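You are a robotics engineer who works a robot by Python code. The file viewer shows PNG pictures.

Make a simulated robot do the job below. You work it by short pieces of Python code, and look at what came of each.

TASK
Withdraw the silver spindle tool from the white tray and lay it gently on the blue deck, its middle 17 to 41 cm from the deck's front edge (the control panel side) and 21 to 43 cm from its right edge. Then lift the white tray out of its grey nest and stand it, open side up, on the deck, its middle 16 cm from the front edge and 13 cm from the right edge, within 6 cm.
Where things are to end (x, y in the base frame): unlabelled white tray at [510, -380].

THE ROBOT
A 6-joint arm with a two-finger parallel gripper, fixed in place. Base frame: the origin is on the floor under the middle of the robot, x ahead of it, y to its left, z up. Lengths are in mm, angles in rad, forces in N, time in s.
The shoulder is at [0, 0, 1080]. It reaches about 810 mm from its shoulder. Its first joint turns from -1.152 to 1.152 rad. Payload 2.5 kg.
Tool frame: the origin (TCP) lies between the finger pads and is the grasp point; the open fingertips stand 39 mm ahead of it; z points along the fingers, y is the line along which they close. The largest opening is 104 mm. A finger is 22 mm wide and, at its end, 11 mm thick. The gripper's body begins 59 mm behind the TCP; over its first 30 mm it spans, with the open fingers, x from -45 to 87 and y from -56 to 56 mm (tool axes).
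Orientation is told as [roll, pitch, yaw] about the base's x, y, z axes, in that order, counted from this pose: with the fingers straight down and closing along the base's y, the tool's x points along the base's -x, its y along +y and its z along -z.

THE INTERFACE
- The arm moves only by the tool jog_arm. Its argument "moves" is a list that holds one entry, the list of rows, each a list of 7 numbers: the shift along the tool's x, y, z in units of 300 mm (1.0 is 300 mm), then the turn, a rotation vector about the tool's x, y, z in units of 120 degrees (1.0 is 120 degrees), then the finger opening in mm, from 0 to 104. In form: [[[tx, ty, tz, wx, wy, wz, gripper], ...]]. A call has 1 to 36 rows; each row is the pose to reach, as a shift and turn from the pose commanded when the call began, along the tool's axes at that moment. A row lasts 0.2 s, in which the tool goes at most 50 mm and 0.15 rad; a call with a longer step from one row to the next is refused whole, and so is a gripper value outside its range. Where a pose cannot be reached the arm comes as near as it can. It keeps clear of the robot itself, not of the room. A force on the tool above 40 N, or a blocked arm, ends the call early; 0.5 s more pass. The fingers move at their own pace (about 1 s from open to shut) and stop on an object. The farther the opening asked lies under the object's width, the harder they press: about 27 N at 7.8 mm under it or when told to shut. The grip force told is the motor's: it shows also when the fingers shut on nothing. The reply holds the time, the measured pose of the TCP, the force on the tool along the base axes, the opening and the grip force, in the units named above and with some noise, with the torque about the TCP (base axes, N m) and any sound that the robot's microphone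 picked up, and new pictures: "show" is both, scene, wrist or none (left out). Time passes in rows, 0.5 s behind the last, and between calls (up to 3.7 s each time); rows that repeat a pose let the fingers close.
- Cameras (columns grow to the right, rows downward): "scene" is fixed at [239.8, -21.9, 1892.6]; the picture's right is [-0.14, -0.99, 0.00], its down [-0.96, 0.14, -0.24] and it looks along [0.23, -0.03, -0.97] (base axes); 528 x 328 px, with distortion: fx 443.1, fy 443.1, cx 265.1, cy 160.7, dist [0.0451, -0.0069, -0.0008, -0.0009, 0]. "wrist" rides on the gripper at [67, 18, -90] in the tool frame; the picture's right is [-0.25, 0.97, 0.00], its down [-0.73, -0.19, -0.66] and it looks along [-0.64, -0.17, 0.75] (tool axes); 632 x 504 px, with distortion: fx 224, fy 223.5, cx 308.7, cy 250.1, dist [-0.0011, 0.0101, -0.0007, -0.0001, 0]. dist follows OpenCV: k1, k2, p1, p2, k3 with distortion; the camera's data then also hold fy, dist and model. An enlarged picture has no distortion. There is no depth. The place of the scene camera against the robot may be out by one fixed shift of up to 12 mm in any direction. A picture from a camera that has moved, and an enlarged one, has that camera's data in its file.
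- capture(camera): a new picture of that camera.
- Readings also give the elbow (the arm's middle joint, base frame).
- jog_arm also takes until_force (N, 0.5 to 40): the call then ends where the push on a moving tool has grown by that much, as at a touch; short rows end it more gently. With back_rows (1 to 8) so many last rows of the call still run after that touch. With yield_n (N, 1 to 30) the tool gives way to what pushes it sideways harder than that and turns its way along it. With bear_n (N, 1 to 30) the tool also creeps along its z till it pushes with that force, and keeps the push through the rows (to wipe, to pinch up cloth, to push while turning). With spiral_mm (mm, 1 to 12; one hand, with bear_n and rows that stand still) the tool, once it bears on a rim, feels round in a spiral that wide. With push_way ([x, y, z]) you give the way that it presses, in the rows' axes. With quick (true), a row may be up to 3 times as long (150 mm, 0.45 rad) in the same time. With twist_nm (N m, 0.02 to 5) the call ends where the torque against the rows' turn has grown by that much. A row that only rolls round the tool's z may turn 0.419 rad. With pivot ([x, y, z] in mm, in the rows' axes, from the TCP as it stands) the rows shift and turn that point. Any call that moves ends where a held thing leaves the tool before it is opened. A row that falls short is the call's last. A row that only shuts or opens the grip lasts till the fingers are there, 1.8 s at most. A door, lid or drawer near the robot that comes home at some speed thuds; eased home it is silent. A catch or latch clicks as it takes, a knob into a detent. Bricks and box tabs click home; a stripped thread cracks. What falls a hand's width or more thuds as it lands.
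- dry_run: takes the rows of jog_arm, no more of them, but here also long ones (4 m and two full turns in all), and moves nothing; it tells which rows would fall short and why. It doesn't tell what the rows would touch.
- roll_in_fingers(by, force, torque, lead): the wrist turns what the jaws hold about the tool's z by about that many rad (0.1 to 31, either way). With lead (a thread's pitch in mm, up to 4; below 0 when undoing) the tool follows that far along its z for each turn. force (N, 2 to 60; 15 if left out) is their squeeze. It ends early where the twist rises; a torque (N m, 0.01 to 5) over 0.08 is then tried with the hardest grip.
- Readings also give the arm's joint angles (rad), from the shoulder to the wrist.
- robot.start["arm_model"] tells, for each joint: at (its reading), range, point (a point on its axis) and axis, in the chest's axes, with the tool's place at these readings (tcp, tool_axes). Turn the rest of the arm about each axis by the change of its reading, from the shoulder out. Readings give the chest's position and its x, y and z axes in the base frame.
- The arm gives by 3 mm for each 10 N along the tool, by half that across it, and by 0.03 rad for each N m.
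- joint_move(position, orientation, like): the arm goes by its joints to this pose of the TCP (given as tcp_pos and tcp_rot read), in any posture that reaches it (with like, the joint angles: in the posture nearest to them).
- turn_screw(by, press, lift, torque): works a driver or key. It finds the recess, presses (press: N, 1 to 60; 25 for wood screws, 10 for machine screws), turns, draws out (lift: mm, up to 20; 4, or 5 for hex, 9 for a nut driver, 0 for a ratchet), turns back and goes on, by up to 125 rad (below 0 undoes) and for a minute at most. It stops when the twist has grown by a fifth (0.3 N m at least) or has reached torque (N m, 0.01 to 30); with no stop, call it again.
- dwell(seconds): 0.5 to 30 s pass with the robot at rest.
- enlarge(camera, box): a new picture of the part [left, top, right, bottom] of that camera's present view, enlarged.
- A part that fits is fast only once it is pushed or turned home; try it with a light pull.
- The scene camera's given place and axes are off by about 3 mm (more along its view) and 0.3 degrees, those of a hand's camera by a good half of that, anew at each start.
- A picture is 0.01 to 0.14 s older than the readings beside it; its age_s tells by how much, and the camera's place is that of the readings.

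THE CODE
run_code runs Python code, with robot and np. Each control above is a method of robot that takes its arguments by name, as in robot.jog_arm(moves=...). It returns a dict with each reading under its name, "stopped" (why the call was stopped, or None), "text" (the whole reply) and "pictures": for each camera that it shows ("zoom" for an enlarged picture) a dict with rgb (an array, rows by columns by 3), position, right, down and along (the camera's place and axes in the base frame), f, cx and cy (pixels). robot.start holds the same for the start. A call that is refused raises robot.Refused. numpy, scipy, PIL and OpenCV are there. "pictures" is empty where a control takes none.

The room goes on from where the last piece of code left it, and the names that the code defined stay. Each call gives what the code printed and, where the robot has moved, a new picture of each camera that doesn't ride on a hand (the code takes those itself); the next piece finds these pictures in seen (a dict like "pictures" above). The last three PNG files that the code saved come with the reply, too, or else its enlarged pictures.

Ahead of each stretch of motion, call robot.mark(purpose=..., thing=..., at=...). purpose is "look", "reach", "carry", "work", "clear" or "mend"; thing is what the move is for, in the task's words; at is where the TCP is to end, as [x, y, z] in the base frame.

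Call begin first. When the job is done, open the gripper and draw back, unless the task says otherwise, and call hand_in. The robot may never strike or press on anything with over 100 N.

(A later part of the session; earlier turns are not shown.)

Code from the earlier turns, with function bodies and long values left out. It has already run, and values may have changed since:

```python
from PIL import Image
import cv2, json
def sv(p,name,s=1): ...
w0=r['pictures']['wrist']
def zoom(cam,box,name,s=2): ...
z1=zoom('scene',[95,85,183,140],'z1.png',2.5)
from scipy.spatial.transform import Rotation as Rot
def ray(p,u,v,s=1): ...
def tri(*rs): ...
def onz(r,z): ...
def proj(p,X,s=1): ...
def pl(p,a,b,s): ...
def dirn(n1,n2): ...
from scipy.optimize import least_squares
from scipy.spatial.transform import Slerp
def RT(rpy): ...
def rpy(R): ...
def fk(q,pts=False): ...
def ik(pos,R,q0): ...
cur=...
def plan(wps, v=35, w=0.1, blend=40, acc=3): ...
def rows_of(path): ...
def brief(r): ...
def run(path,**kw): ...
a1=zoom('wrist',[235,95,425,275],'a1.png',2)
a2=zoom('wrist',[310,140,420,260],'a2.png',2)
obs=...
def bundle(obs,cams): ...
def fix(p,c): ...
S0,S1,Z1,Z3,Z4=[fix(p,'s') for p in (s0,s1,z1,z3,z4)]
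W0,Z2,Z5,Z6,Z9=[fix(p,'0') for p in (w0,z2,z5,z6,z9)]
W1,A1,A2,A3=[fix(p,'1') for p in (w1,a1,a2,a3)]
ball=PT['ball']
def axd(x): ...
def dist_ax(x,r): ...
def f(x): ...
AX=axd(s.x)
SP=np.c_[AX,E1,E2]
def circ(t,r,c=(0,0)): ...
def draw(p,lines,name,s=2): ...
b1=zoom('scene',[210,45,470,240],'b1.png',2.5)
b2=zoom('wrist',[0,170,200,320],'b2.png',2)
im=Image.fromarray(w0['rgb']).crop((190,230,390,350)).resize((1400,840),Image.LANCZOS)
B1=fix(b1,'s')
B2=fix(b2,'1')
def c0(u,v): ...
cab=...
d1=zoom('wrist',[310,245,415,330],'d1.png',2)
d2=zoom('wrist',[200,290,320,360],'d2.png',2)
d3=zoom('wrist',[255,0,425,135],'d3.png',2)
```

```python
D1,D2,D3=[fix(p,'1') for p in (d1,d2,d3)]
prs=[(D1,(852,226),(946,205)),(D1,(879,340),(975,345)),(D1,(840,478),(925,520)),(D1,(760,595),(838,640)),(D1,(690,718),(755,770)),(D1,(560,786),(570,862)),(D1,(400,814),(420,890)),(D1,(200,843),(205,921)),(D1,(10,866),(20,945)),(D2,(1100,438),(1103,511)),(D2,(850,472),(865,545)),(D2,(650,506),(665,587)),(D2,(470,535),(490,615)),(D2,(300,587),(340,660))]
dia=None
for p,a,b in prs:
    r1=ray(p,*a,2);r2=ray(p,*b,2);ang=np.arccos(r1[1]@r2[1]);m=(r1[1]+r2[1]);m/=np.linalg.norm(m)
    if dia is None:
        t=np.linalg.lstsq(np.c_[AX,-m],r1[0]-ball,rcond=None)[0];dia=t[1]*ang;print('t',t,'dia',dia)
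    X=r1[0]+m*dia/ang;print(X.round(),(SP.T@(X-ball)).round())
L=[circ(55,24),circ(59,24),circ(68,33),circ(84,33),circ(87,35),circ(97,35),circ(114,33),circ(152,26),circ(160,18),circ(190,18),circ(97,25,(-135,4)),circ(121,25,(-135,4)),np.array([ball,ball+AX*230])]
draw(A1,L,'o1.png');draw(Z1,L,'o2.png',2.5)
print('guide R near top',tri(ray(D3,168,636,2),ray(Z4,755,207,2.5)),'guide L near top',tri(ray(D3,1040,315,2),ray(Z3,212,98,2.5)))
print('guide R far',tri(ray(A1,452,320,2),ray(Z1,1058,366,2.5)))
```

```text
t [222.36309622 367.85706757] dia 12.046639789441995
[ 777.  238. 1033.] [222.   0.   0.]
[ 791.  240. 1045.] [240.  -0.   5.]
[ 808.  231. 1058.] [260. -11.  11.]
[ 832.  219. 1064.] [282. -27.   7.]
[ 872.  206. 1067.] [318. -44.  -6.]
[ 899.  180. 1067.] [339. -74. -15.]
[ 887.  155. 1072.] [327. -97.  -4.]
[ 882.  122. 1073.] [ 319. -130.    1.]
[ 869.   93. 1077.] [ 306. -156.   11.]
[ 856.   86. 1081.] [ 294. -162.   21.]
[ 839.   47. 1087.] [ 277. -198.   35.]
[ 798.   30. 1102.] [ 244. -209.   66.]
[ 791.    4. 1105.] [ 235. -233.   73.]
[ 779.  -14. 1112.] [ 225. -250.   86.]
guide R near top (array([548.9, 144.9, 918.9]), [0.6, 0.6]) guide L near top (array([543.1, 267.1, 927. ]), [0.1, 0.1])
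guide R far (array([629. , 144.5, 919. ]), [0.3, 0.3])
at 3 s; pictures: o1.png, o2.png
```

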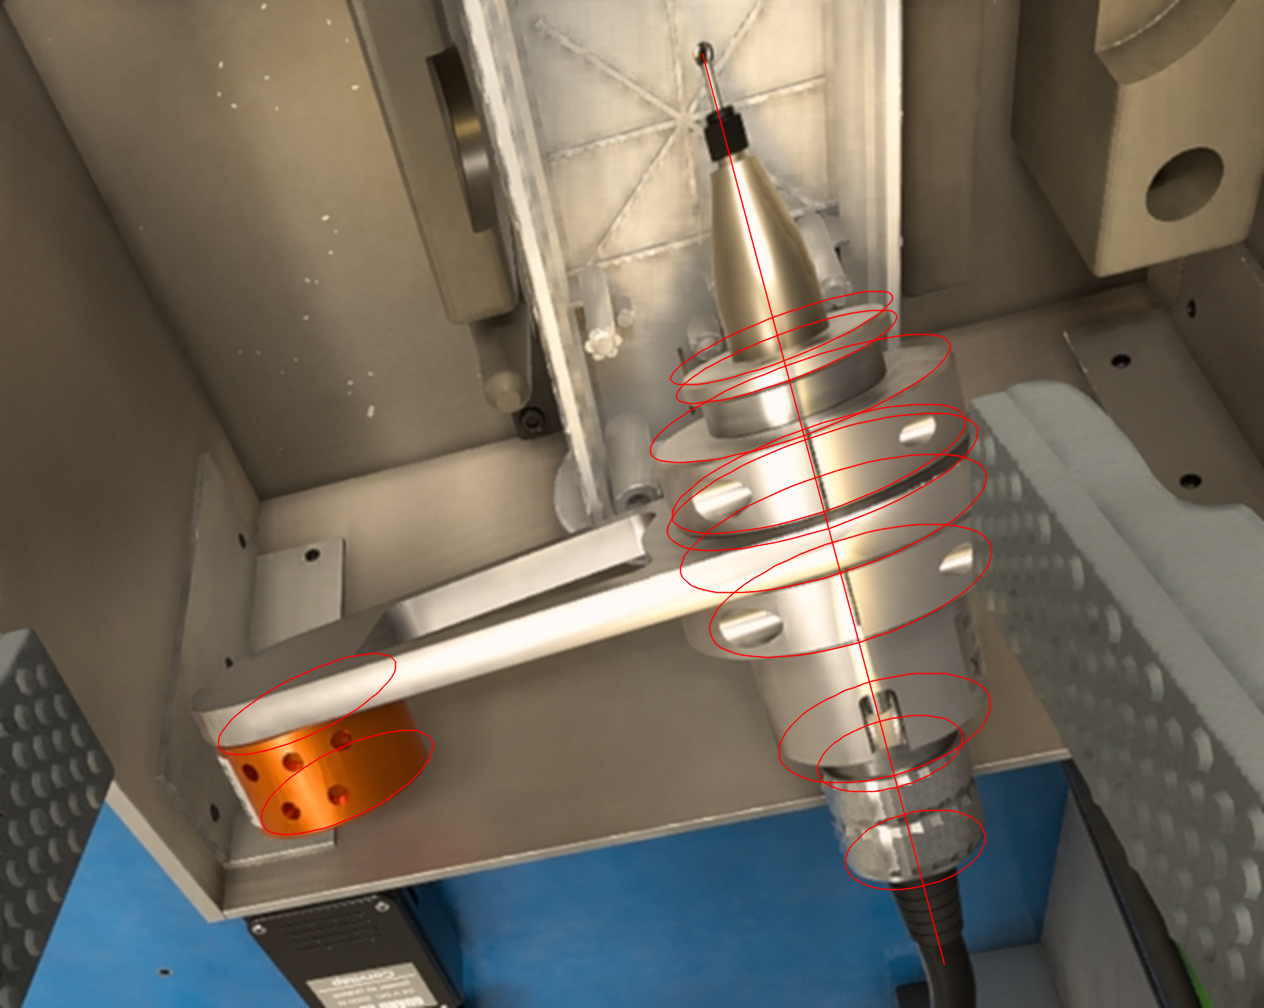

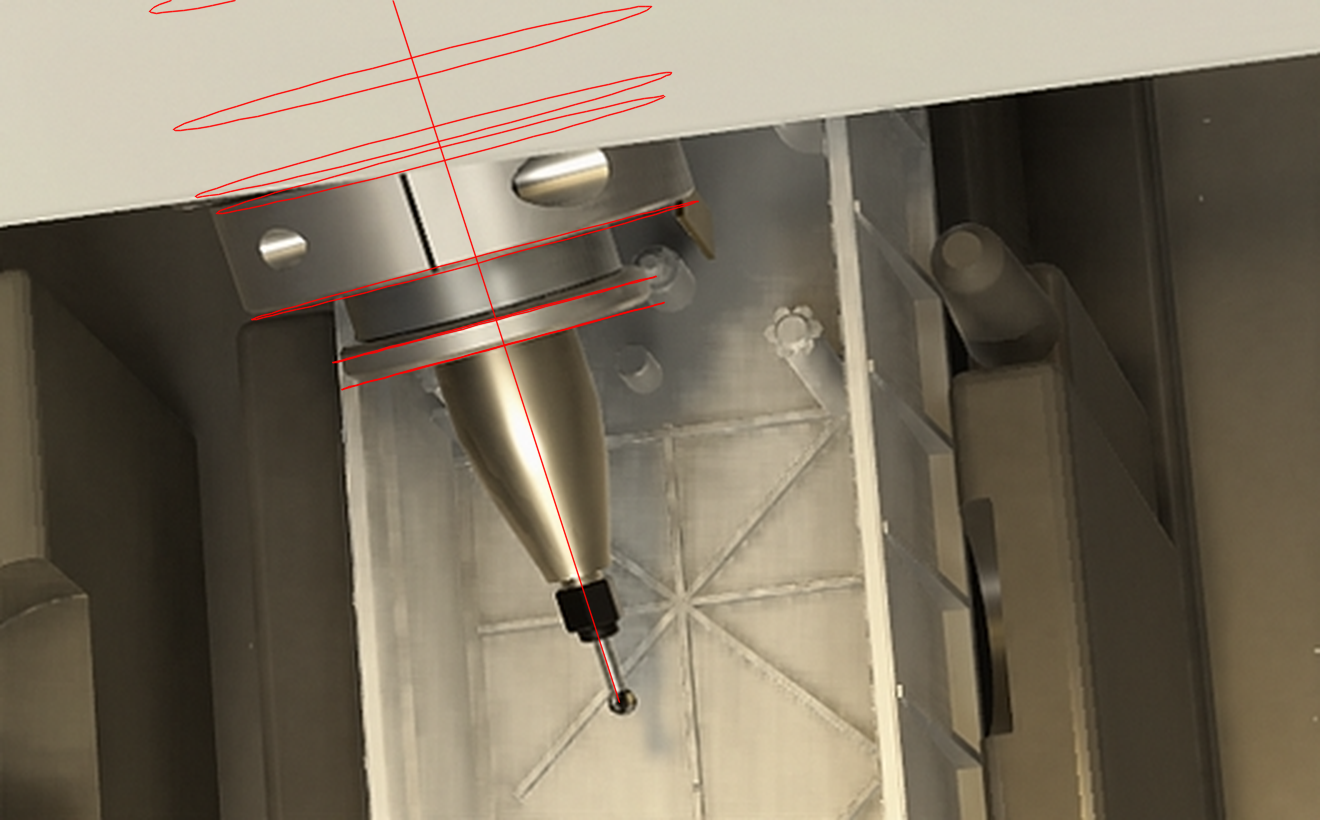

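```python
yaw=np.arctan2(AX[1],AX[0]); Rg=RT((0,-0.72,yaw)); dz=Rg[:,2]
Pg=ball+AX*135.5-18*dz; Ppre=Pg-80*dz
for P in (Ppre,Pg,Pg+[-25,-8,110]):
    q,e=ik(P,Rg,cur['q']);print(P.round(),q.round(2),round(e,2),fk(q,True)[2][5].round())
path=plan([(Ppre,Rg,84)],w=0.08)
t=robot.dry_run(moves=rows_of(path+[(Pg,Rg,84)]))['text'];print(len(path),t)
if 'every row' in t:
    robot.mark(purpose='reach',thing='silver spindle tool',at=[float(round(v)) for v in Pg])
    r=run(path,show='wrist'); w2=r['pictures']['wrist']; sv(w2,'w2.png',2)
    e1=zoom('wrist',[200,90,470,320],'e1.png',2); draw(e1,L,'e1.png')
```

```text
[ 634.  218. 1071.] [-0.38  0.87  0.    0.97 -0.46  0.71  0.23] 0.0 [ 498.  199. 1228.]
[ 687.  225. 1011.] [-0.36  1.19  0.    0.51 -0.44  0.86  0.1 ] 0.0 [ 550.  207. 1168.]
[ 662.  217. 1121.] [-0.36  1.01  0.    0.49 -0.48  1.1  -0.02] 0.0 [ 525.  199. 1278.]
10 every row is in reach
{'stopped': None, 'time_s': 5.2, 'tcp_pos': [635.3, 220.1, 1070.4], 'tcp_rot': [0.003, -0.72, 0.132], 'ft_force': [0.1, 0.3, -0.9], 'wrist_torque': [-0.01, -0.02, 0.01], 'opening': 85.1, 'grasp_force': 0.0, 'joint angles': [-0.382, 0.871, 0.0, 0.967, -0.464, 0.717, 0.234]}
joints allow a turn about the tool's z of [2.793, -3.142]
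at 5 s; pictures: scene, w2.png, e1.png
```

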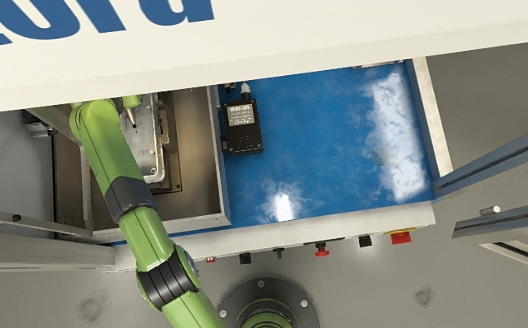

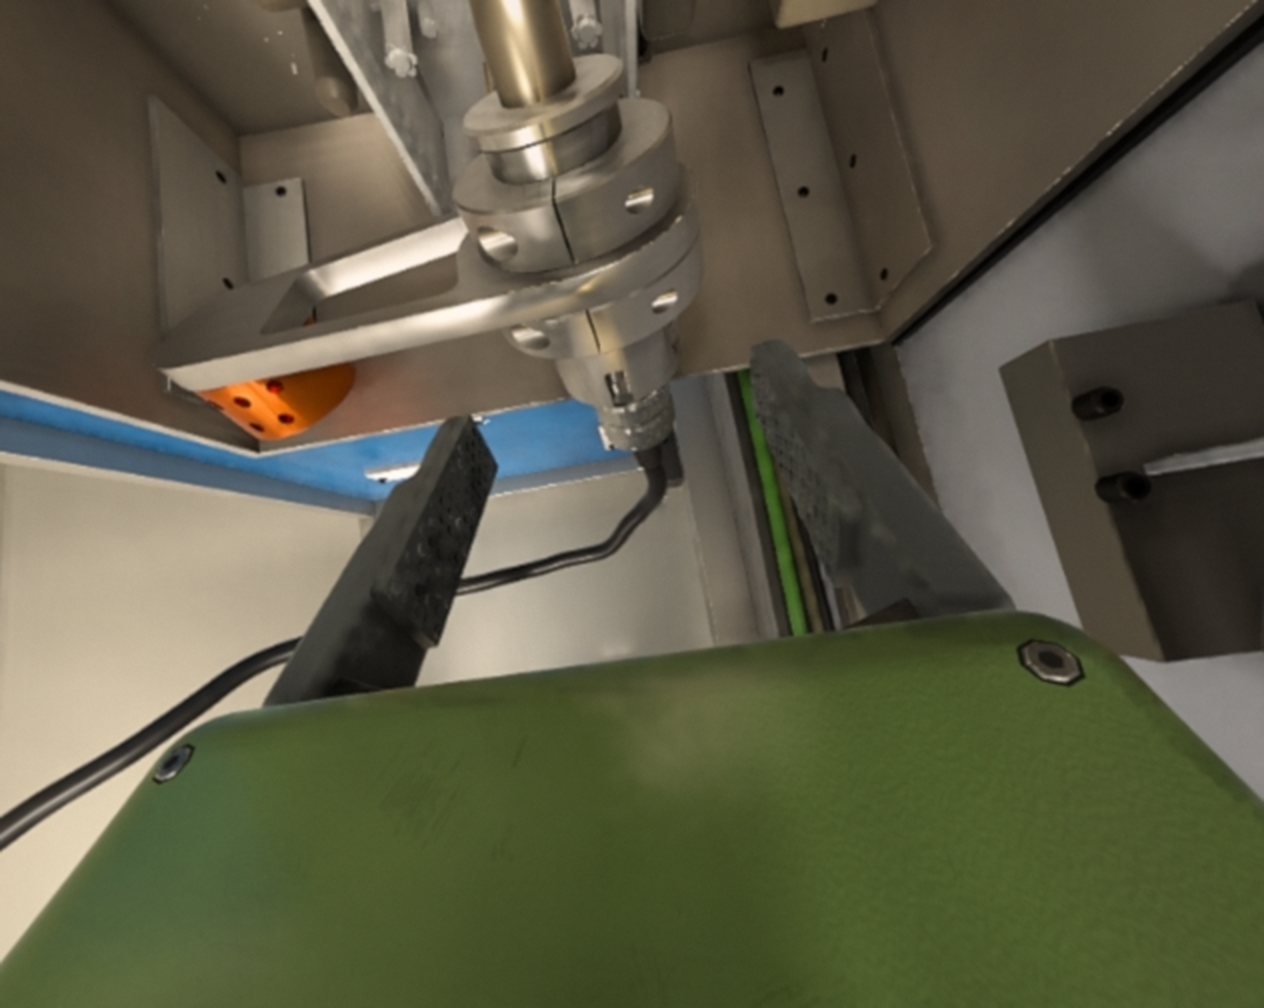

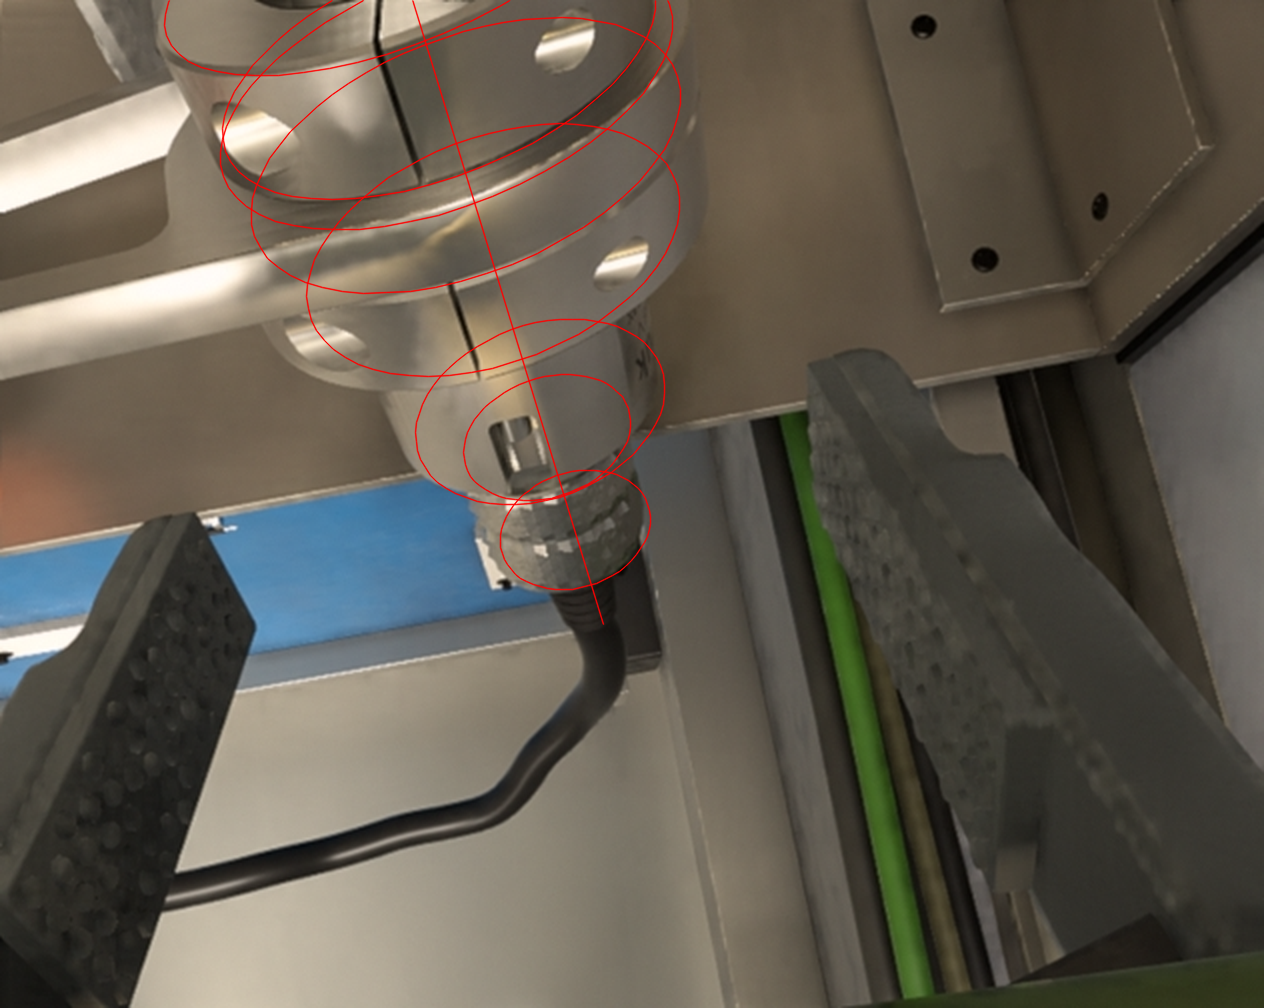

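```python
e2=zoom('wrist',[0,290,170,430],'e2.png',2)
e3=zoom('wrist',[215,70,375,235],'e3.png',2)
print({k:v for k,v in e3.items() if k!='rgb'})
# pad extent from first picture
o,d=ray(w0,912,484,2); Rt=RT(robot.start['tcp_rot']); pt=np.array(robot.start['tcp_pos'])
for uv in [(783,337),(895,486),(880,562),(785,400)]:
    o,d=ray(w0,*uv,2); o=Rt.T@(o-pt); d=Rt.T@d; print((o+d*(52-o[1])/d[1]).round(1))
```

```text
{'position': array([ 524. ,  221.5, 1092.2]), 'right': array([0.0587, 0.9838, 0.1692]), 'down': array([ 0.1419, -0.1761,  0.9741]), 'along': array([ 0.9882, -0.0332, -0.1498]), 'f': 686.8, 'cx': 357.8, 'cy': 550.5, 'age_s': 0.02}
[ 8.4 52.  36. ]
[  9.2  52.  -31.2]
[-10.9  52.  -30.9]
[-11.4  52.   35.1]
at 5 s; pictures: e2.png, e3.png
```

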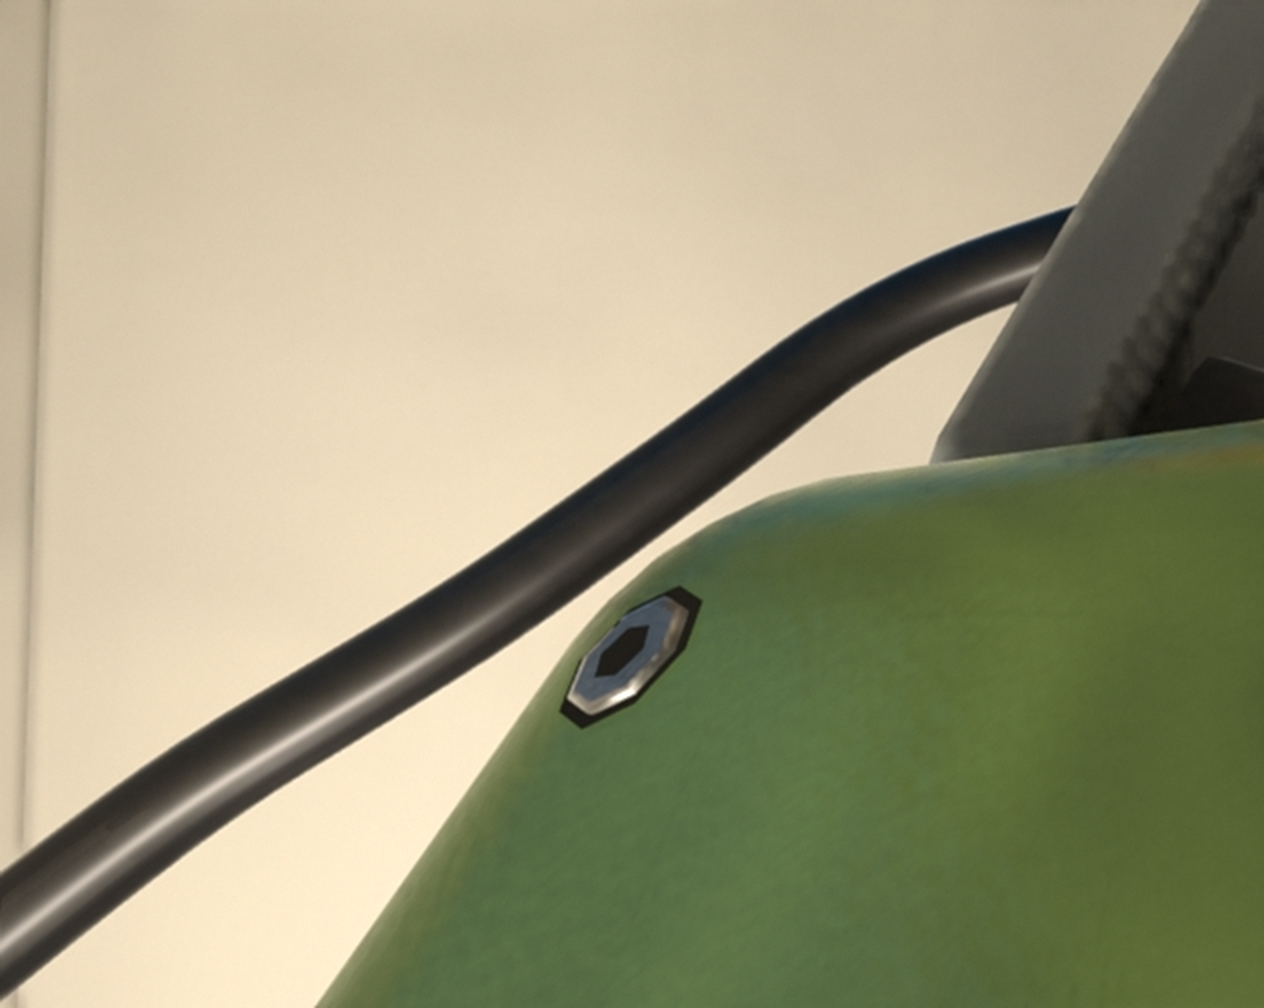

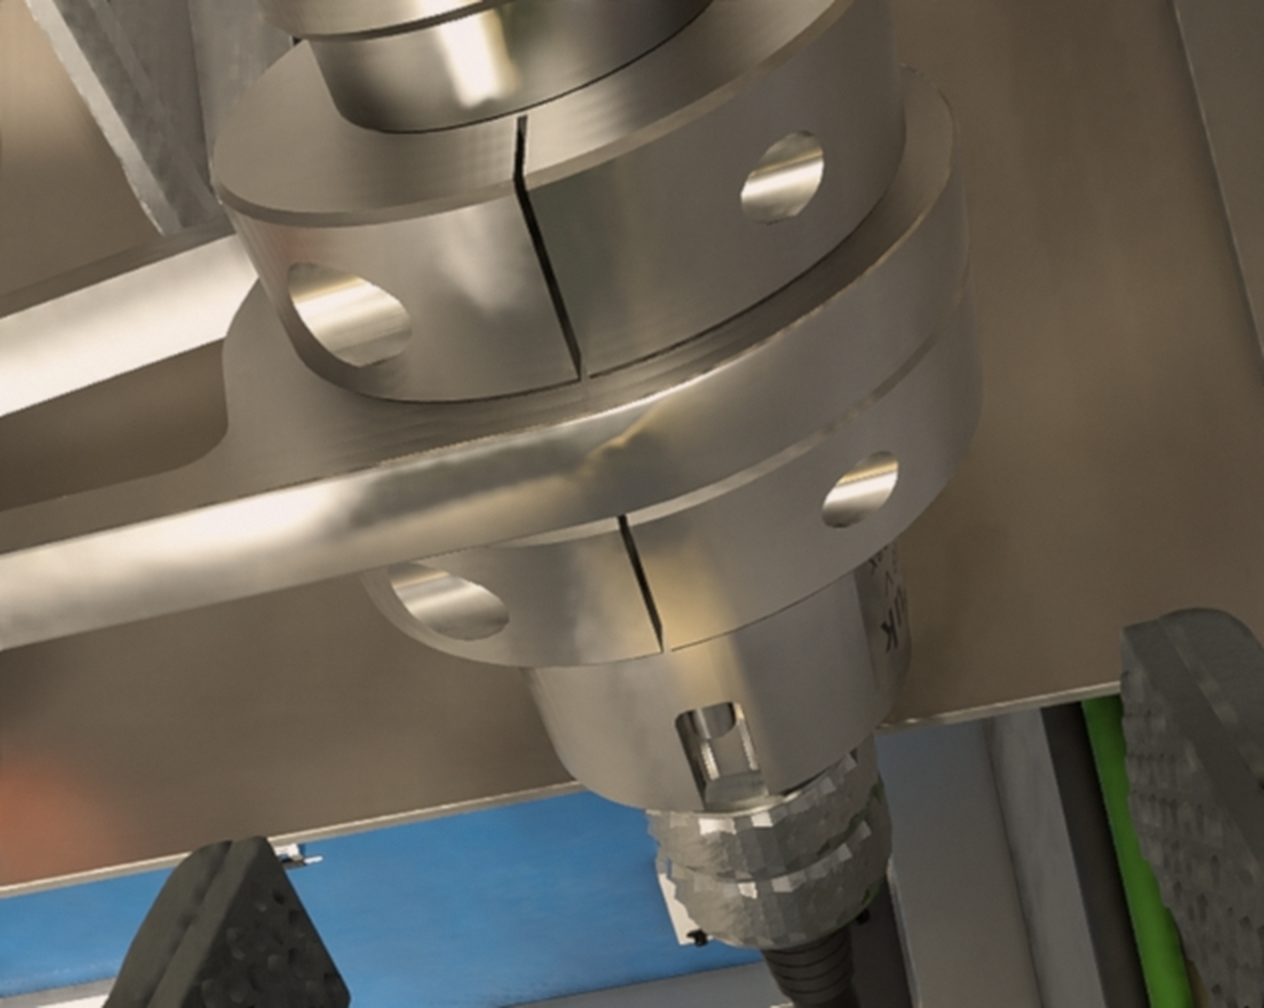

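```python
obs.pop('split',None)
obs['rh1'].append(('2',e3,349,314,2));obs['rh2'].append(('2',e3,783,177,2))
obs['sp1f']=[('1',a2,597,257,2),('2',e3,520,182,2),('s',z1,437,270,2.5)]
obs['sp1r']=[('1',a2,634,389,2),('2',e3,583,378,2)]
obs['sp2f']=[('1',a2,658,479,2),('2',e3,622,517,2)]
obs['sp2r']=[('1',a2,683,581,2),('2',e3,665,652,2)]
obs['r2h1']=[('1',a2,516,564,2),('2',e3,449,600,2)]
obs['bs1'].append(('2',w2,778,90,2));obs['bs2'].append(('2',e1,923,26,2))
obs['postFR'].append(('2',w2,401,62,2))
obs['boxFR'].append(('2',w2,257,455,2))
obs['o1'].append(('2',w2,275,386,2));obs['o2'].append(('2',w2,241,402,2));obs['o4'].append(('2',w2,286,419,2));obs['o5'].append(('2',w2,256,427,2))
obs['slotf']=[('1',a2,706,662,2),('2',e3,710,705,2)]
COR,PT=bundle(obs,['s','0','1','2'])
ball=PT['ball']
Z1=fix(z1,'s');A1,A2,D1,D2=[fix(p,'1') for p in (a1,a2,d1,d2)];W2,EE1,EE2,EE3=[fix(p,'2') for p in (w2,e1,e2,e3)]
sil={'nose':[(A2,466,90,2),(A2,622,70,2),(Z1,446,392,2.5),(Z1,588,360,2.5)],
'neck':[(A2,449,255,2),(A2,716,160,2),(Z1,352,320,2.5),(Z1,615,248,2.5)],
'ring1':[(A2,388,365,2),(A2,833,205,2),(Z1,229,258,2.5),(Z1,686,165,2.5),(EE3,240,240,2),(EE3,898,50,2)],
'body':[(A2,535,685,2),(A2,866,640,2),(EE3,540,705,2),(EE3,905,600,2)],
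'ring2':[(A2,420,575,2),(EE3,368,590,2),(EE3,978,370,2)],
'conn':[(A2,648,895,2),(A2,862,850,2),(EE3,668,885,2),(EE3,890,830,2)]}
def f(x):
    res=[]
    for k,v in sil.items():
        d=np.array([dist_ax(x,ray(*o))[0] for o in v]);res+=list(d-d.mean())
    return res
s=least_squares(f,[0.43,0.15]);print(np.degrees(s.x),np.round(s.fun,1));AX=axd(s.x)
for k,v in sil.items(): print(k,[list(np.round(dist_ax(s.x,ray(*o)),1).tolist()) for o in v])
E1=np.cross([0,0,1],AX);E1/=np.linalg.norm(E1);E2=np.cross(AX,E1);SP=np.c_[AX,E1,E2]
for k in ('sp1f','sp1r','sp2f','sp2r','r2h1','slotf','o2','o5'): print(k,(SP.T@(PT[k]-ball)).round(1))
for p,a,b in [(EE2,(980,236),(1010,305)),(EE2,(800,330),(848,392)),(EE2,(600,472),(648,545)),(EE2,(400,610),(445,685)),(EE2,(200,728),(248,808)),(EE2,(10,868),(66,944))]:
    r1=ray(p,*a,2);r2=ray(p,*b,2)
    tg=np.array([b[1]-a[1],a[0]-b[0]],float);tg/=np.linalg.norm(tg)
    n=pl(p,a,np.array(a)+20*tg,2);ang=abs(np.arcsin(n@r2[1]));m=(r1[1]+r2[1]);m/=np.linalg.norm(m)
    print((r1[0]+m*12/ang).round())
print('kink',tri(ray(EE1,490,808,2),ray(D1,680,795,2)))
print('kink2',tri(ray(EE2,900,310,2),ray(D2,400,597,2)))
```

```text
[[ 1.781  -5.7186 -2.1104 -0.0028  0.0005 -0.0011]
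 [ 0.0067  0.0476  0.2191  0.0011  0.0023  0.0009]
 [-0.0589 -0.4168  0.1521  0.001   0.0005 -0.0016]
 [-0.0626  0.6993 -0.2375 -0.0015 -0.0066  0.0007]]
bossL [481.5 232.8 945.8] [np.float64(0.3), np.float64(0.5)]
bossR [480.9 179.5 946.5] [np.float64(0.1), np.float64(0.1)]
postL [526.4 231.7 945.5] [np.float64(0.5), np.float64(0.3), np.float64(1.5)]
star1 [538.1 205.4 917.1] [np.float64(0.1), np.float64(0.4), np.float64(0.5)]
ball [575.4 209.8 942.2] [np.float64(0.1), np.float64(0.1), np.float64(0.4)]
nut [588.5 211.9 948.4] [np.float64(0.1), np.float64(0.1), np.float64(0.3)]
scrR [462.1 147.7 839.9] [np.float64(0.0), np.float64(0.0)]
scrL [462.7 265.5 838.5] [np.float64(0.1), np.float64(0.2)]
star2 [600.4 206.5 913.4] [np.float64(0.1), np.float64(0.3)]
postFR [630.4 179.4 942.3] [np.float64(0.1), np.float64(0.3), np.float64(0.5)]
pin [642.9 153.8 935.9] [np.float64(0.0), np.float64(0.0)]
holefar [655.5 326.5 901.1] [np.float64(0.1), np.float64(0.1), np.float64(0.2)]
rh1 [635.1 197.8 999.1] [np.float64(0.1), np.float64(0.3), np.float64(0.9)]
rh2 [630.3 237.9 998.6] [np.float64(0.2), np.float64(0.7), np.float64(0.6)]
boxFR [ 740.1   36.1 1004.4] [np.float64(0.8), np.float64(2.4), np.float64(2.0)]
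boxNR [ 354.9   34.4 1012.4] [np.float64(0.1), np.float64(0.4)]
lid [ 557.5  283.1 1032.8] [np.float64(0.3), np.float64(0.1), np.float64(1.4)]
bs1 [732.2 333.7 864. ] [np.float64(0.2), np.float64(0.6), np.float64(0.5)]
bs2 [732.4 333.8 923.2] [np.float64(0.1), np.float64(0.5), np.float64(0.5)]
o1 [ 674.9   99.8 1005.9] [np.float64(0.5), np.float64(0.6), np.float64(0.8)]
o2 [ 674.2   87.3 1009.9] [np.float64(0.3), np.float64(0.3), np.float64(0.2)]
o3 [ 677.8   74.7 1007.2] [np.float64(0.2), np.float64(0.2)]
o4 [ 684.7   95.3 1014.4] [np.float64(0.5), np.float64(0.5), np.float64(0.4)]
o5 [ 686.2   82.1 1014.9] [np.float64(0.3), np.float64(0.1), np.float64(0.5)]
sp1f [ 622.6  215.9 1000.1] [np.float64(3.8), np.float64(4.5), np.float64(0.4)]
sp1r [ 636.3  217.9 1009.2] [np.float64(0.5), np.float64(0.9)]
sp2f [ 645.3  219.  1017.5] [np.float64(0.6), np.float64(1.1)]
sp2r [ 657.6  220.5 1025.5] [np.float64(0.0), np.float64(0.0)]
r2h1 [ 657.8  199.1 1015.3] [np.float64(0.0), np.float64(0.1)]
slotf [ 679.5  224.2 1022.2] [np.float64(0.4), np.float64(0.8)]
[25.85277348  7.71993162] [ 0.1 -0.  -0.5  0.4 -0.2  0.2 -0.1  0.  -0.5  0.3 -0.  -0.2 -0.1  0.5  0.2 -0.3 -0.4  0.4 -0.2  0.1  0.1 -0.  -0.4  0.5 -0. ]
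nose [[10.5, 45.3], [10.4, 50.4], [9.9, 50.6], [10.8, 49.7]]
neck [[19.3, 65.9], [19.7, 66.2], [19.4, 64.2], [19.5, 64.4]]
ring1 [[32.6, 77.7], [33.4, 77.0], [33.1, 77.4], [32.9, 73.4], [33.0, 74.1], [33.5, 78.8]]
body [[25.9, 135.7], [25.4, 144.1], [25.3, 138.6], [26.1, 141.2]]
ring2 [[37.9, 110.7], [38.2, 111.3], [38.2, 110.7]]
conn [[18.1, 180.4], [17.7, 182.1], [18.6, 180.9], [18.1, 184.6]]
sp1f [68.  -0.3 31.4]
sp1r [84.4 -0.1 33.5]
sp2f [96.3 -0.3 37.1]
sp2r [110.9  -0.4  38.9]
r2h1 [104.  -21.6  30.9]
slotf [129.4   0.4  26.2]
o2 [ 102.8 -134.6   25.4]
o5 [ 115.1 -141.4   25.1]
[ 780.    8. 1108.]
[ 776.  -17. 1117.]
[ 748.  -20. 1130.]
[ 747.  -49. 1144.]
[ 734.  -60. 1151.]
[ 737.  -90. 1165.]
kink (array([ 855.4,  196.4, 1078.2]), [0.6, 0.6])
kink2 (array([ 769.9,    1.8, 1111.6]), [0.8, 0.8])
at 5 s; pictures: none, as the robot has not moved
```

```python
cur['p']=cur['p']+np.array([0.3,1.6,-0.4])
yaw=np.arctan2(AX[1],AX[0]); Rg=RT((0,-0.72,yaw)); dz=Rg[:,2]
Pg=ball+AX*133-16*dz; print(Pg)
robot.mark(purpose='reach',thing='silver spindle tool',at=[float(round(v)) for v in Pg])
path=plan([(Pg,Rg,82)],v=18)
path+= [(Pg,Rg,0)]
print(len(path))
r=run(path,show='wrist'); w3=r['pictures']['wrist']; sv(w3,'w3.png',2)
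```

```text
[ 683.58917454  224.43339208 1012.21967855]
9
{'stopped': None, 'time_s': 8.2, 'tcp_pos': [684.0, 222.6, 1012.3], 'tcp_rot': [0.004, -0.718, 0.137], 'ft_force': [1.5, 1.7, 0.4], 'wrist_torque': [0.01, 0.06, 0.05], 'opening': 51.3, 'grasp_force': 26.9, 'joint angles': [-0.356, 1.166, 0.0, 0.562, -0.431, 0.838, 0.108]}
joints allow a turn about the tool's z of [2.793, -3.142]
at 8 s; pictures: scene, w3.png
```

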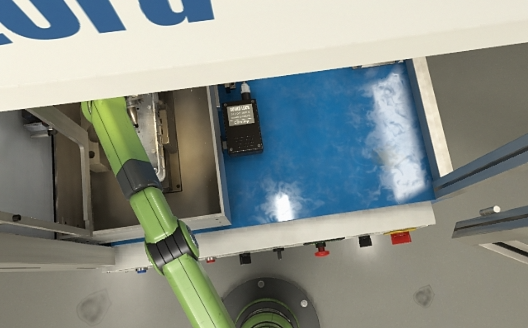

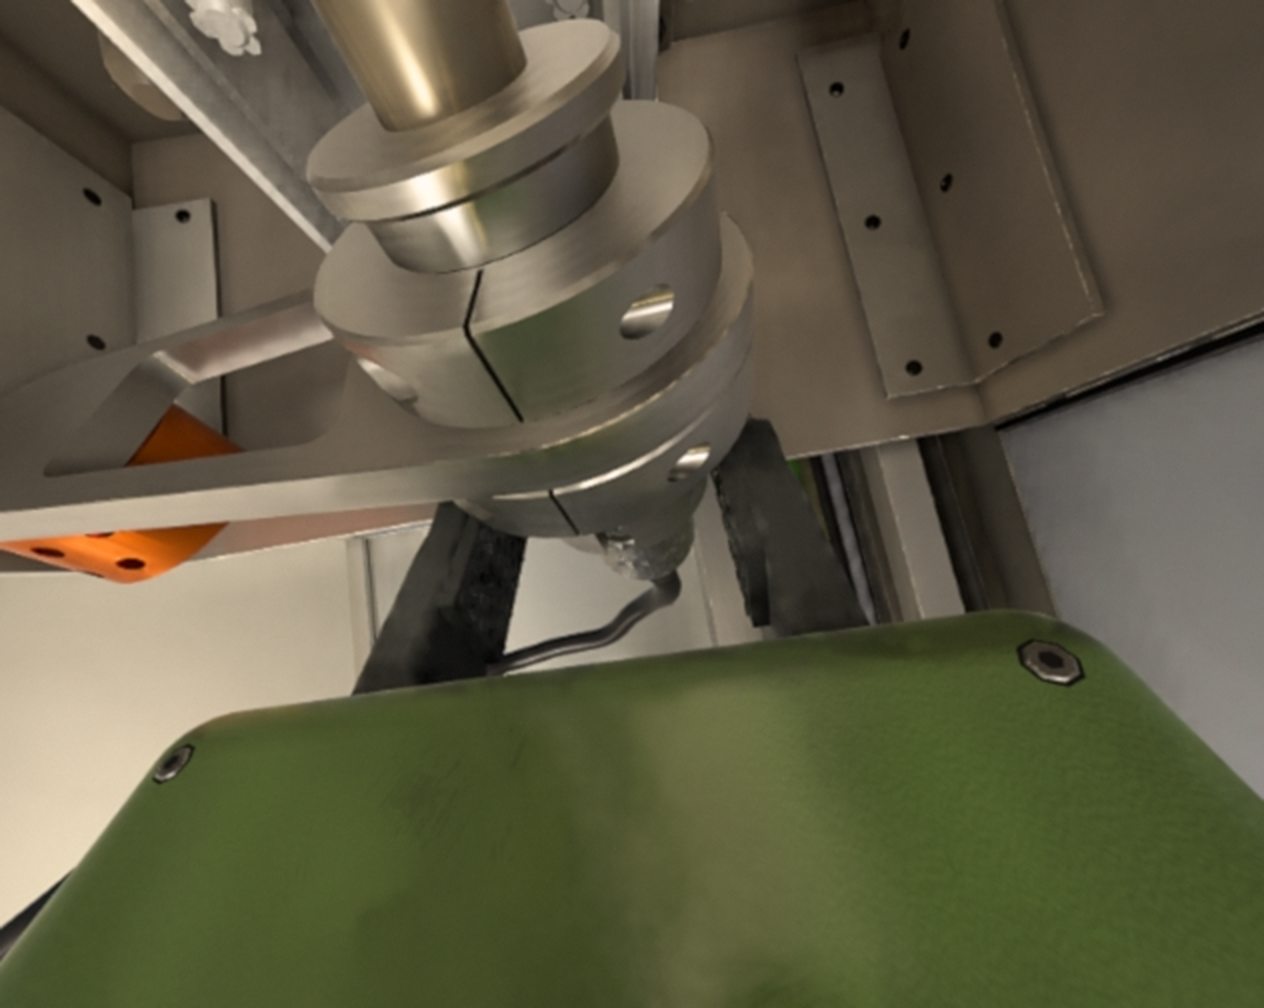

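```python
robot.mark(purpose='carry',thing='silver spindle tool',at=[635,-140,852])
path=plan([(Pg+[-8,-2,45],Rg,0)],v=10)
r=run(path,show='wrist'); w4=r['pictures']['wrist']; sv(w4,'w4.png',2)
```

```text
{'stopped': None, 'time_s': 10.2, 'tcp_pos': [675.4, 222.3, 1057.5], 'tcp_rot': [0.007, -0.716, 0.134], 'ft_force': [0.8, 0.0, -10.5], 'wrist_torque': [0.37, 0.08, 0.04], 'opening': 50.4, 'grasp_force': 25.2, 'joint angles': [-0.36, 1.096, 0.0, 0.541, -0.443, 0.944, 0.054]}
joints allow a turn about the tool's z of [2.793, -2.967]
at 10 s; pictures: scene, w4.png
```

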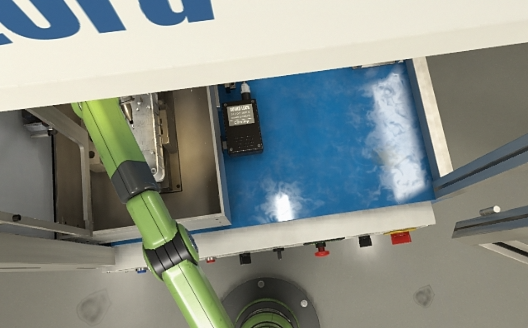

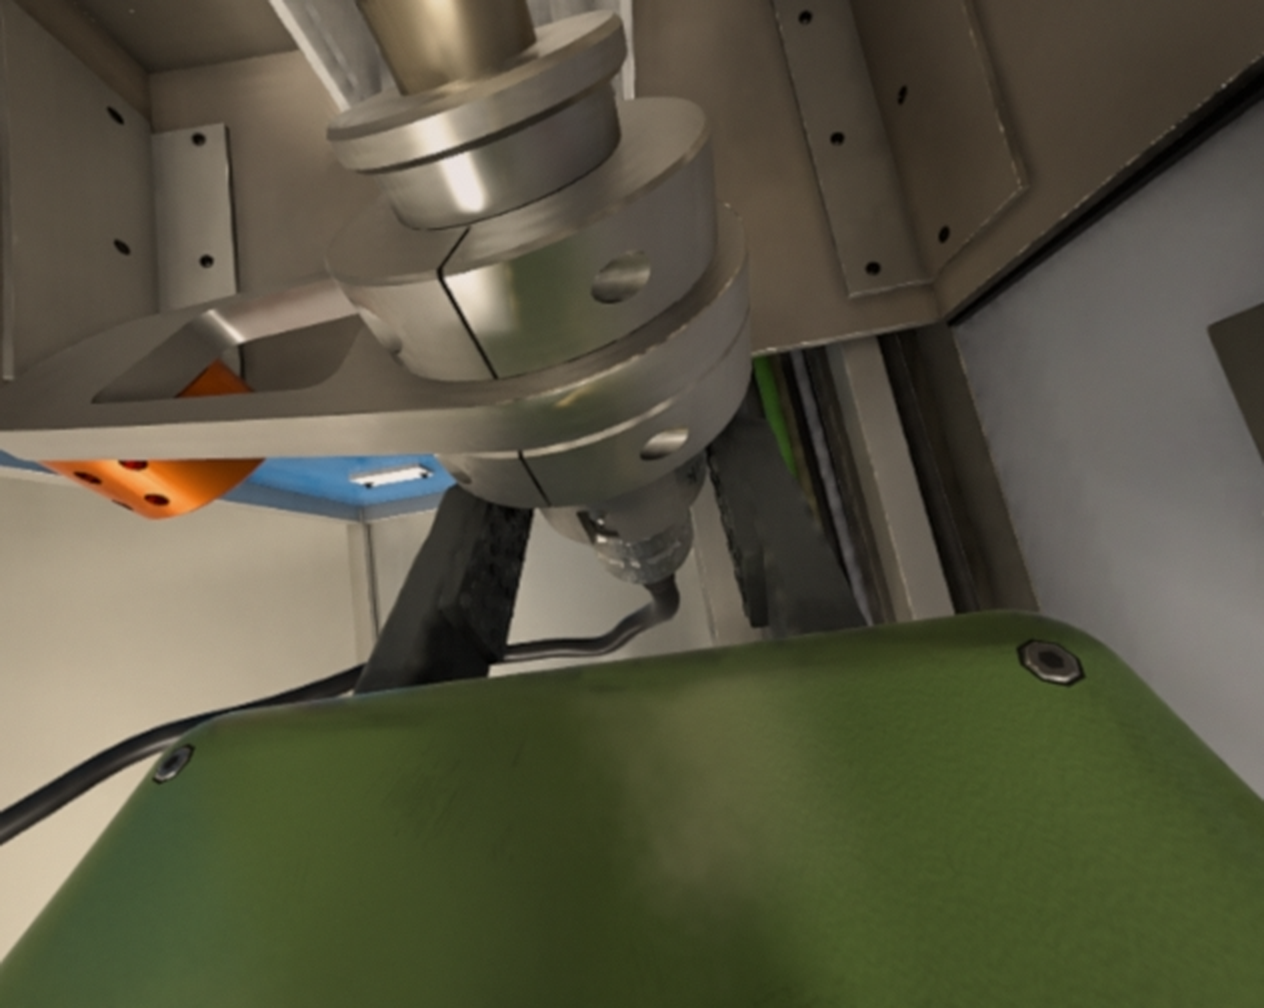

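```python
r=robot.capture(camera='wrist'); brief(r); w5=r['pictures']['wrist']; sv(w5,'w5.png',2)
def flow(a,b,pts):
    g=lambda p:cv2.cvtColor(p['rgb'],cv2.COLOR_RGB2GRAY)
    p0=(np.array(pts,np.float32)/2).reshape(-1,1,2)
    p1,st,_=cv2.calcOpticalFlowPyrLK(g(a),g(b),p0,None,winSize=(17,17),maxLevel=2)
    return (p1.reshape(-1,2)*2)
names=['sp1f','sp1r','sp2f','sp2r','rh2','r2h2','o4','o2']
M={k:SP.T@(PT[k]-ball) for k in names if k in PT}; M['r2h2']=np.array([104,21.6,31.]); M['sp1f']=np.array([68.5,-0.2,33.])
u3=[(467,329),(523,421),(552,492),(579,534),(647,311),(689,461),(130,564),None]
u4=[(440,274),(497,378),(521,452),(552,507),(621,278),(664,444),(156,499),(86,477)]
def pose_fit(p,us,x0=np.zeros(6),Rb=None,pb=None):
    Rb=SP if Rb is None else Rb; pb=ball+AX*133 if pb is None else pb
    def f(x):
        R=Rb@Rot.from_rotvec(x[3:]).as_matrix()
        return np.concatenate([proj(p,pb+x[:3]+R@(M[k]-[133,0,0]),2)[0]-u for k,u in zip(names,us) if u is not None])
    s=least_squares(f,x0,x_scale=[1,1,1,.01,.01,.01]);R=Rb@Rot.from_rotvec(s.x[3:]).as_matrix()
    print('grip pt',(pb+s.x[:3]).round(1),'euler',Rot.from_matrix(R).as_euler('xyz',degrees=True).round(1),'rms',np.sqrt(np.mean(s.fun**2)).round(1)); return pb+s.x[:3],R
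pose_fit(w3,u3);p4,R4=pose_fit(w4,u4,np.array([-8,-2,45,0,0,0.]))
u5=flow(w4,w5,u4);print((u5-np.array(u4)).round(1).tolist())
```

```text
{'stopped': None, 'time_s': None, 'tcp_pos': None, 'tcp_rot': None, 'ft_force': None, 'wrist_torque': None, 'opening': None, 'grasp_force': None, 'joint angles': None}
taken 
grip pt [ 692.2  222.5 1001.5] euler [  2.4 -25.    8.6] rms 1.9
grip pt [ 685.3  223.5 1046.7] euler [  9.9 -29.9   7.6] rms 1.2
[[-0.1, -0.1], [-0.0, -0.1], [0.0, 0.0], [-0.1, -0.3], [-0.9, 0.2], [-0.5, 0.1], [-0.1, 0.0], [0.1, 0.0]]
at 10 s; pictures: w5.png
```

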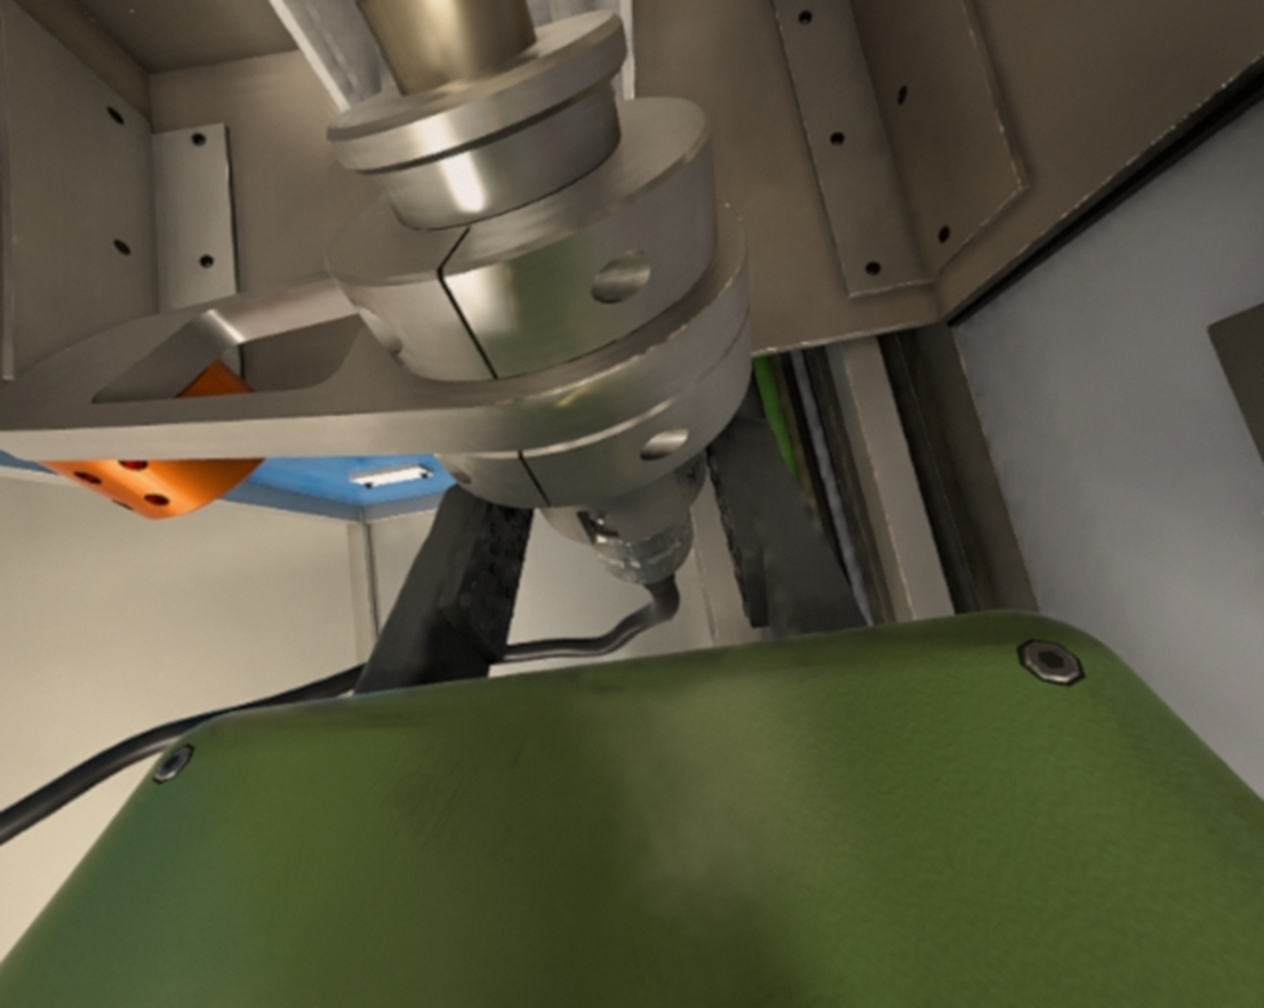

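```python
Rrel=cur['R'].T@R4; prel=cur['R'].T@(p4-cur['p']); print(prel)
Rs_goal=Rot.from_euler('xyz',[5,1,8],degrees=True).as_matrix()
Rp=Rs_goal@Rrel.T; print('hand at place',rpy(Rp))
def mix(Ra,Rb,a): return Slerp([0,1],Rot.from_matrix(np.array([Ra,Rb])))(a).as_matrix()
wps=[((640,205,1135),mix(Rg,Rp,0.08),0,20),((632,30,1135),mix(Rg,Rp,0.3),0),((618,-145,1095),mix(Rg,Rp,0.5),0),((598,-145,895),Rp,0)]
path=plan(wps,v=28,w=0.06,acc=4);print(len(path))
a=np.linspace(0,2*np.pi,24)
def cc(t,r,c=0): return np.c_[np.full(24,t-133.),c+r*np.cos(a),r*np.sin(a)]
SM=np.vstack([cc(0,2),cc(68,33),cc(85,38),cc(111,38),cc(148,26),cc(188,18),cc(222,7),cc(85,29,-135),cc(96,29,-135),cc(121,25,-135)])
q=cur['q'];ok=True
for p,R,g in path:
    q,e=ik(p,R,q);X=p+(prel+SM@Rrel.T)@R.T
    near=X[:,1].min()<60 and X[:,1].max()>20
    print(p.round(),q.round(2),round(e,1),X.min(0).round(),X.max(0).round(),'WALL' if near else '')
print(robot.dry_run(moves=rows_of(path))['text'])
```

```text
[-0.3923042  -0.24704075 14.40138404]
hand at place [-0.08669091 -0.18065273  0.15809423]
29
[ 674.  222. 1060.] [-0.36  1.08  0.    0.57 -0.45  0.93  0.07] 0.0 [569.  58. 980.] [ 764.  258. 1099.] WALL
[ 672.  220. 1066.] [-0.36  1.06  0.    0.58 -0.45  0.94  0.07] 0.0 [566.  57. 987.] [ 761.  257. 1105.] WALL
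[ 667.  218. 1077.] [-0.36  1.03  0.    0.61 -0.46  0.95  0.06] 0.0 [560.  55. 997.] [ 757.  254. 1115.] WALL
[ 660.  215. 1091.] [-0.36  0.99  0.    0.63 -0.46  0.98  0.04] 0.0 [ 553.   51. 1012.] [ 750.  251. 1129.] WALL
[ 653.  210. 1108.] [-0.35  0.95  0.    0.65 -0.46  1.01  0.02] 0.0 [ 545.   46. 1029.] [ 743.  246. 1145.] WALL
[ 646.  200. 1120.] [-0.34  0.91  0.    0.68 -0.45  1.04 -0.01] 0.0 [ 538.   36. 1042.] [ 737.  236. 1157.] WALL
[ 642.  185. 1129.] [-0.32  0.87  0.    0.72 -0.44  1.05 -0.05] 0.0 [ 532.   20. 1051.] [ 733.  221. 1164.] WALL
[ 639.  164. 1134.] [-0.28  0.84  0.    0.76 -0.41  1.06 -0.09] 0.0 [ 528.   -1. 1056.] [ 730.  200. 1168.] WALL
[ 637.  138. 1135.] [-0.24  0.81  0.    0.8  -0.38  1.06 -0.15] 0.0 [ 525.  -27. 1058.] [ 729.  174. 1167.] WALL
[ 636.  111. 1135.] [-0.19  0.79  0.    0.83 -0.34  1.06 -0.22] 0.0 [ 523.  -54. 1059.] [ 728.  146. 1166.] WALL
[ 634.   84. 1135.] [-0.14  0.78  0.    0.84 -0.32  1.08 -0.28] 0.0 [ 520.  -82. 1059.] [ 727.  119. 1164.] WALL
[ 633.   56. 1134.] [-0.09  0.78  0.    0.85 -0.29  1.1  -0.35] 0.0 [ 518. -109. 1059.] [ 726.   92. 1161.] WALL
[ 631.   29. 1132.] [-0.04  0.77  0.    0.85 -0.27  1.12 -0.42] 0.0 [ 515. -136. 1057.] [ 725.   65. 1158.] WALL
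[ 630.    3. 1128.] [ 0.01  0.78  0.    0.85 -0.25  1.14 -0.48] 0.0 [ 513. -163. 1054.] [ 723.   38. 1152.] WALL
[ 628.  -24. 1123.] [ 0.06  0.79  0.    0.85 -0.23  1.15 -0.54] 0.0 [ 510. -190. 1050.] [ 721.   11. 1146.] 
[ 626.  -50. 1117.] [ 0.11  0.8   0.    0.84 -0.22  1.17 -0.61] 0.0 [ 507. -217. 1044.] [ 719.  -16. 1138.] 
[ 623.  -77. 1111.] [ 0.16  0.82  0.    0.82 -0.21  1.2  -0.67] 0.0 [ 504. -244. 1039.] [ 717.  -42. 1131.] 
[ 621. -102. 1104.] [ 0.2   0.85  0.    0.79 -0.21  1.23 -0.73] 0.0 [ 501. -269. 1033.] [ 715.  -68. 1123.] 
[ 619. -122. 1092.] [ 0.24  0.88  0.    0.76 -0.21  1.25 -0.77] 0.0 [ 498. -289. 1023.] [ 713.  -88. 1111.] 
[ 617. -136. 1076.] [ 0.26  0.9   0.    0.76 -0.21  1.26 -0.79] 0.0 [ 494. -303. 1008.] [ 711. -102. 1095.] 
[ 614. -143. 1055.] [ 0.26  0.93  0.    0.78 -0.22  1.24 -0.79] 0.0 [ 491. -311.  988.] [ 708. -109. 1075.] 
[ 611. -145. 1029.] [ 0.26  0.96  0.    0.81 -0.23  1.2  -0.78] 0.0 [ 487. -313.  964.] [ 705. -111. 1050.] 
[ 609. -145. 1002.] [ 0.26  0.99  0.    0.83 -0.24  1.17 -0.76] 0.0 [ 483. -313.  939.] [ 702. -111. 1023.] 
[ 606. -145.  975.] [ 0.25  1.03  0.    0.84 -0.26  1.15 -0.74] 0.0 [ 479. -314.  914.] [ 700. -111.  997.] 
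[ 603. -145.  948.] [ 0.24  1.07  0.    0.84 -0.28  1.13 -0.72] 0.0 [ 476. -314.  889.] [ 696. -111.  971.] 
[ 601. -145.  925.] [ 0.24  1.11  0.    0.83 -0.29  1.13 -0.7 ] 0.0 [ 473. -314.  869.] [ 694. -111.  949.] 
[ 599. -145.  909.] [ 0.24  1.15  0.    0.82 -0.31  1.13 -0.69] 0.0 [ 471. -314.  854.] [ 692. -112.  933.] 
[ 598. -145.  899.] [ 0.23  1.17  0.    0.81 -0.32  1.13 -0.69] 0.0 [ 470. -315.  844.] [ 691. -112.  923.] 
[ 598. -145.  895.] [ 0.23  1.18  0.    0.8  -0.32  1.13 -0.68] 0.0 [ 469. -315.  841.] [ 690. -112.  920.] 
every row is in reach
at 10 s; pictures: scene
```

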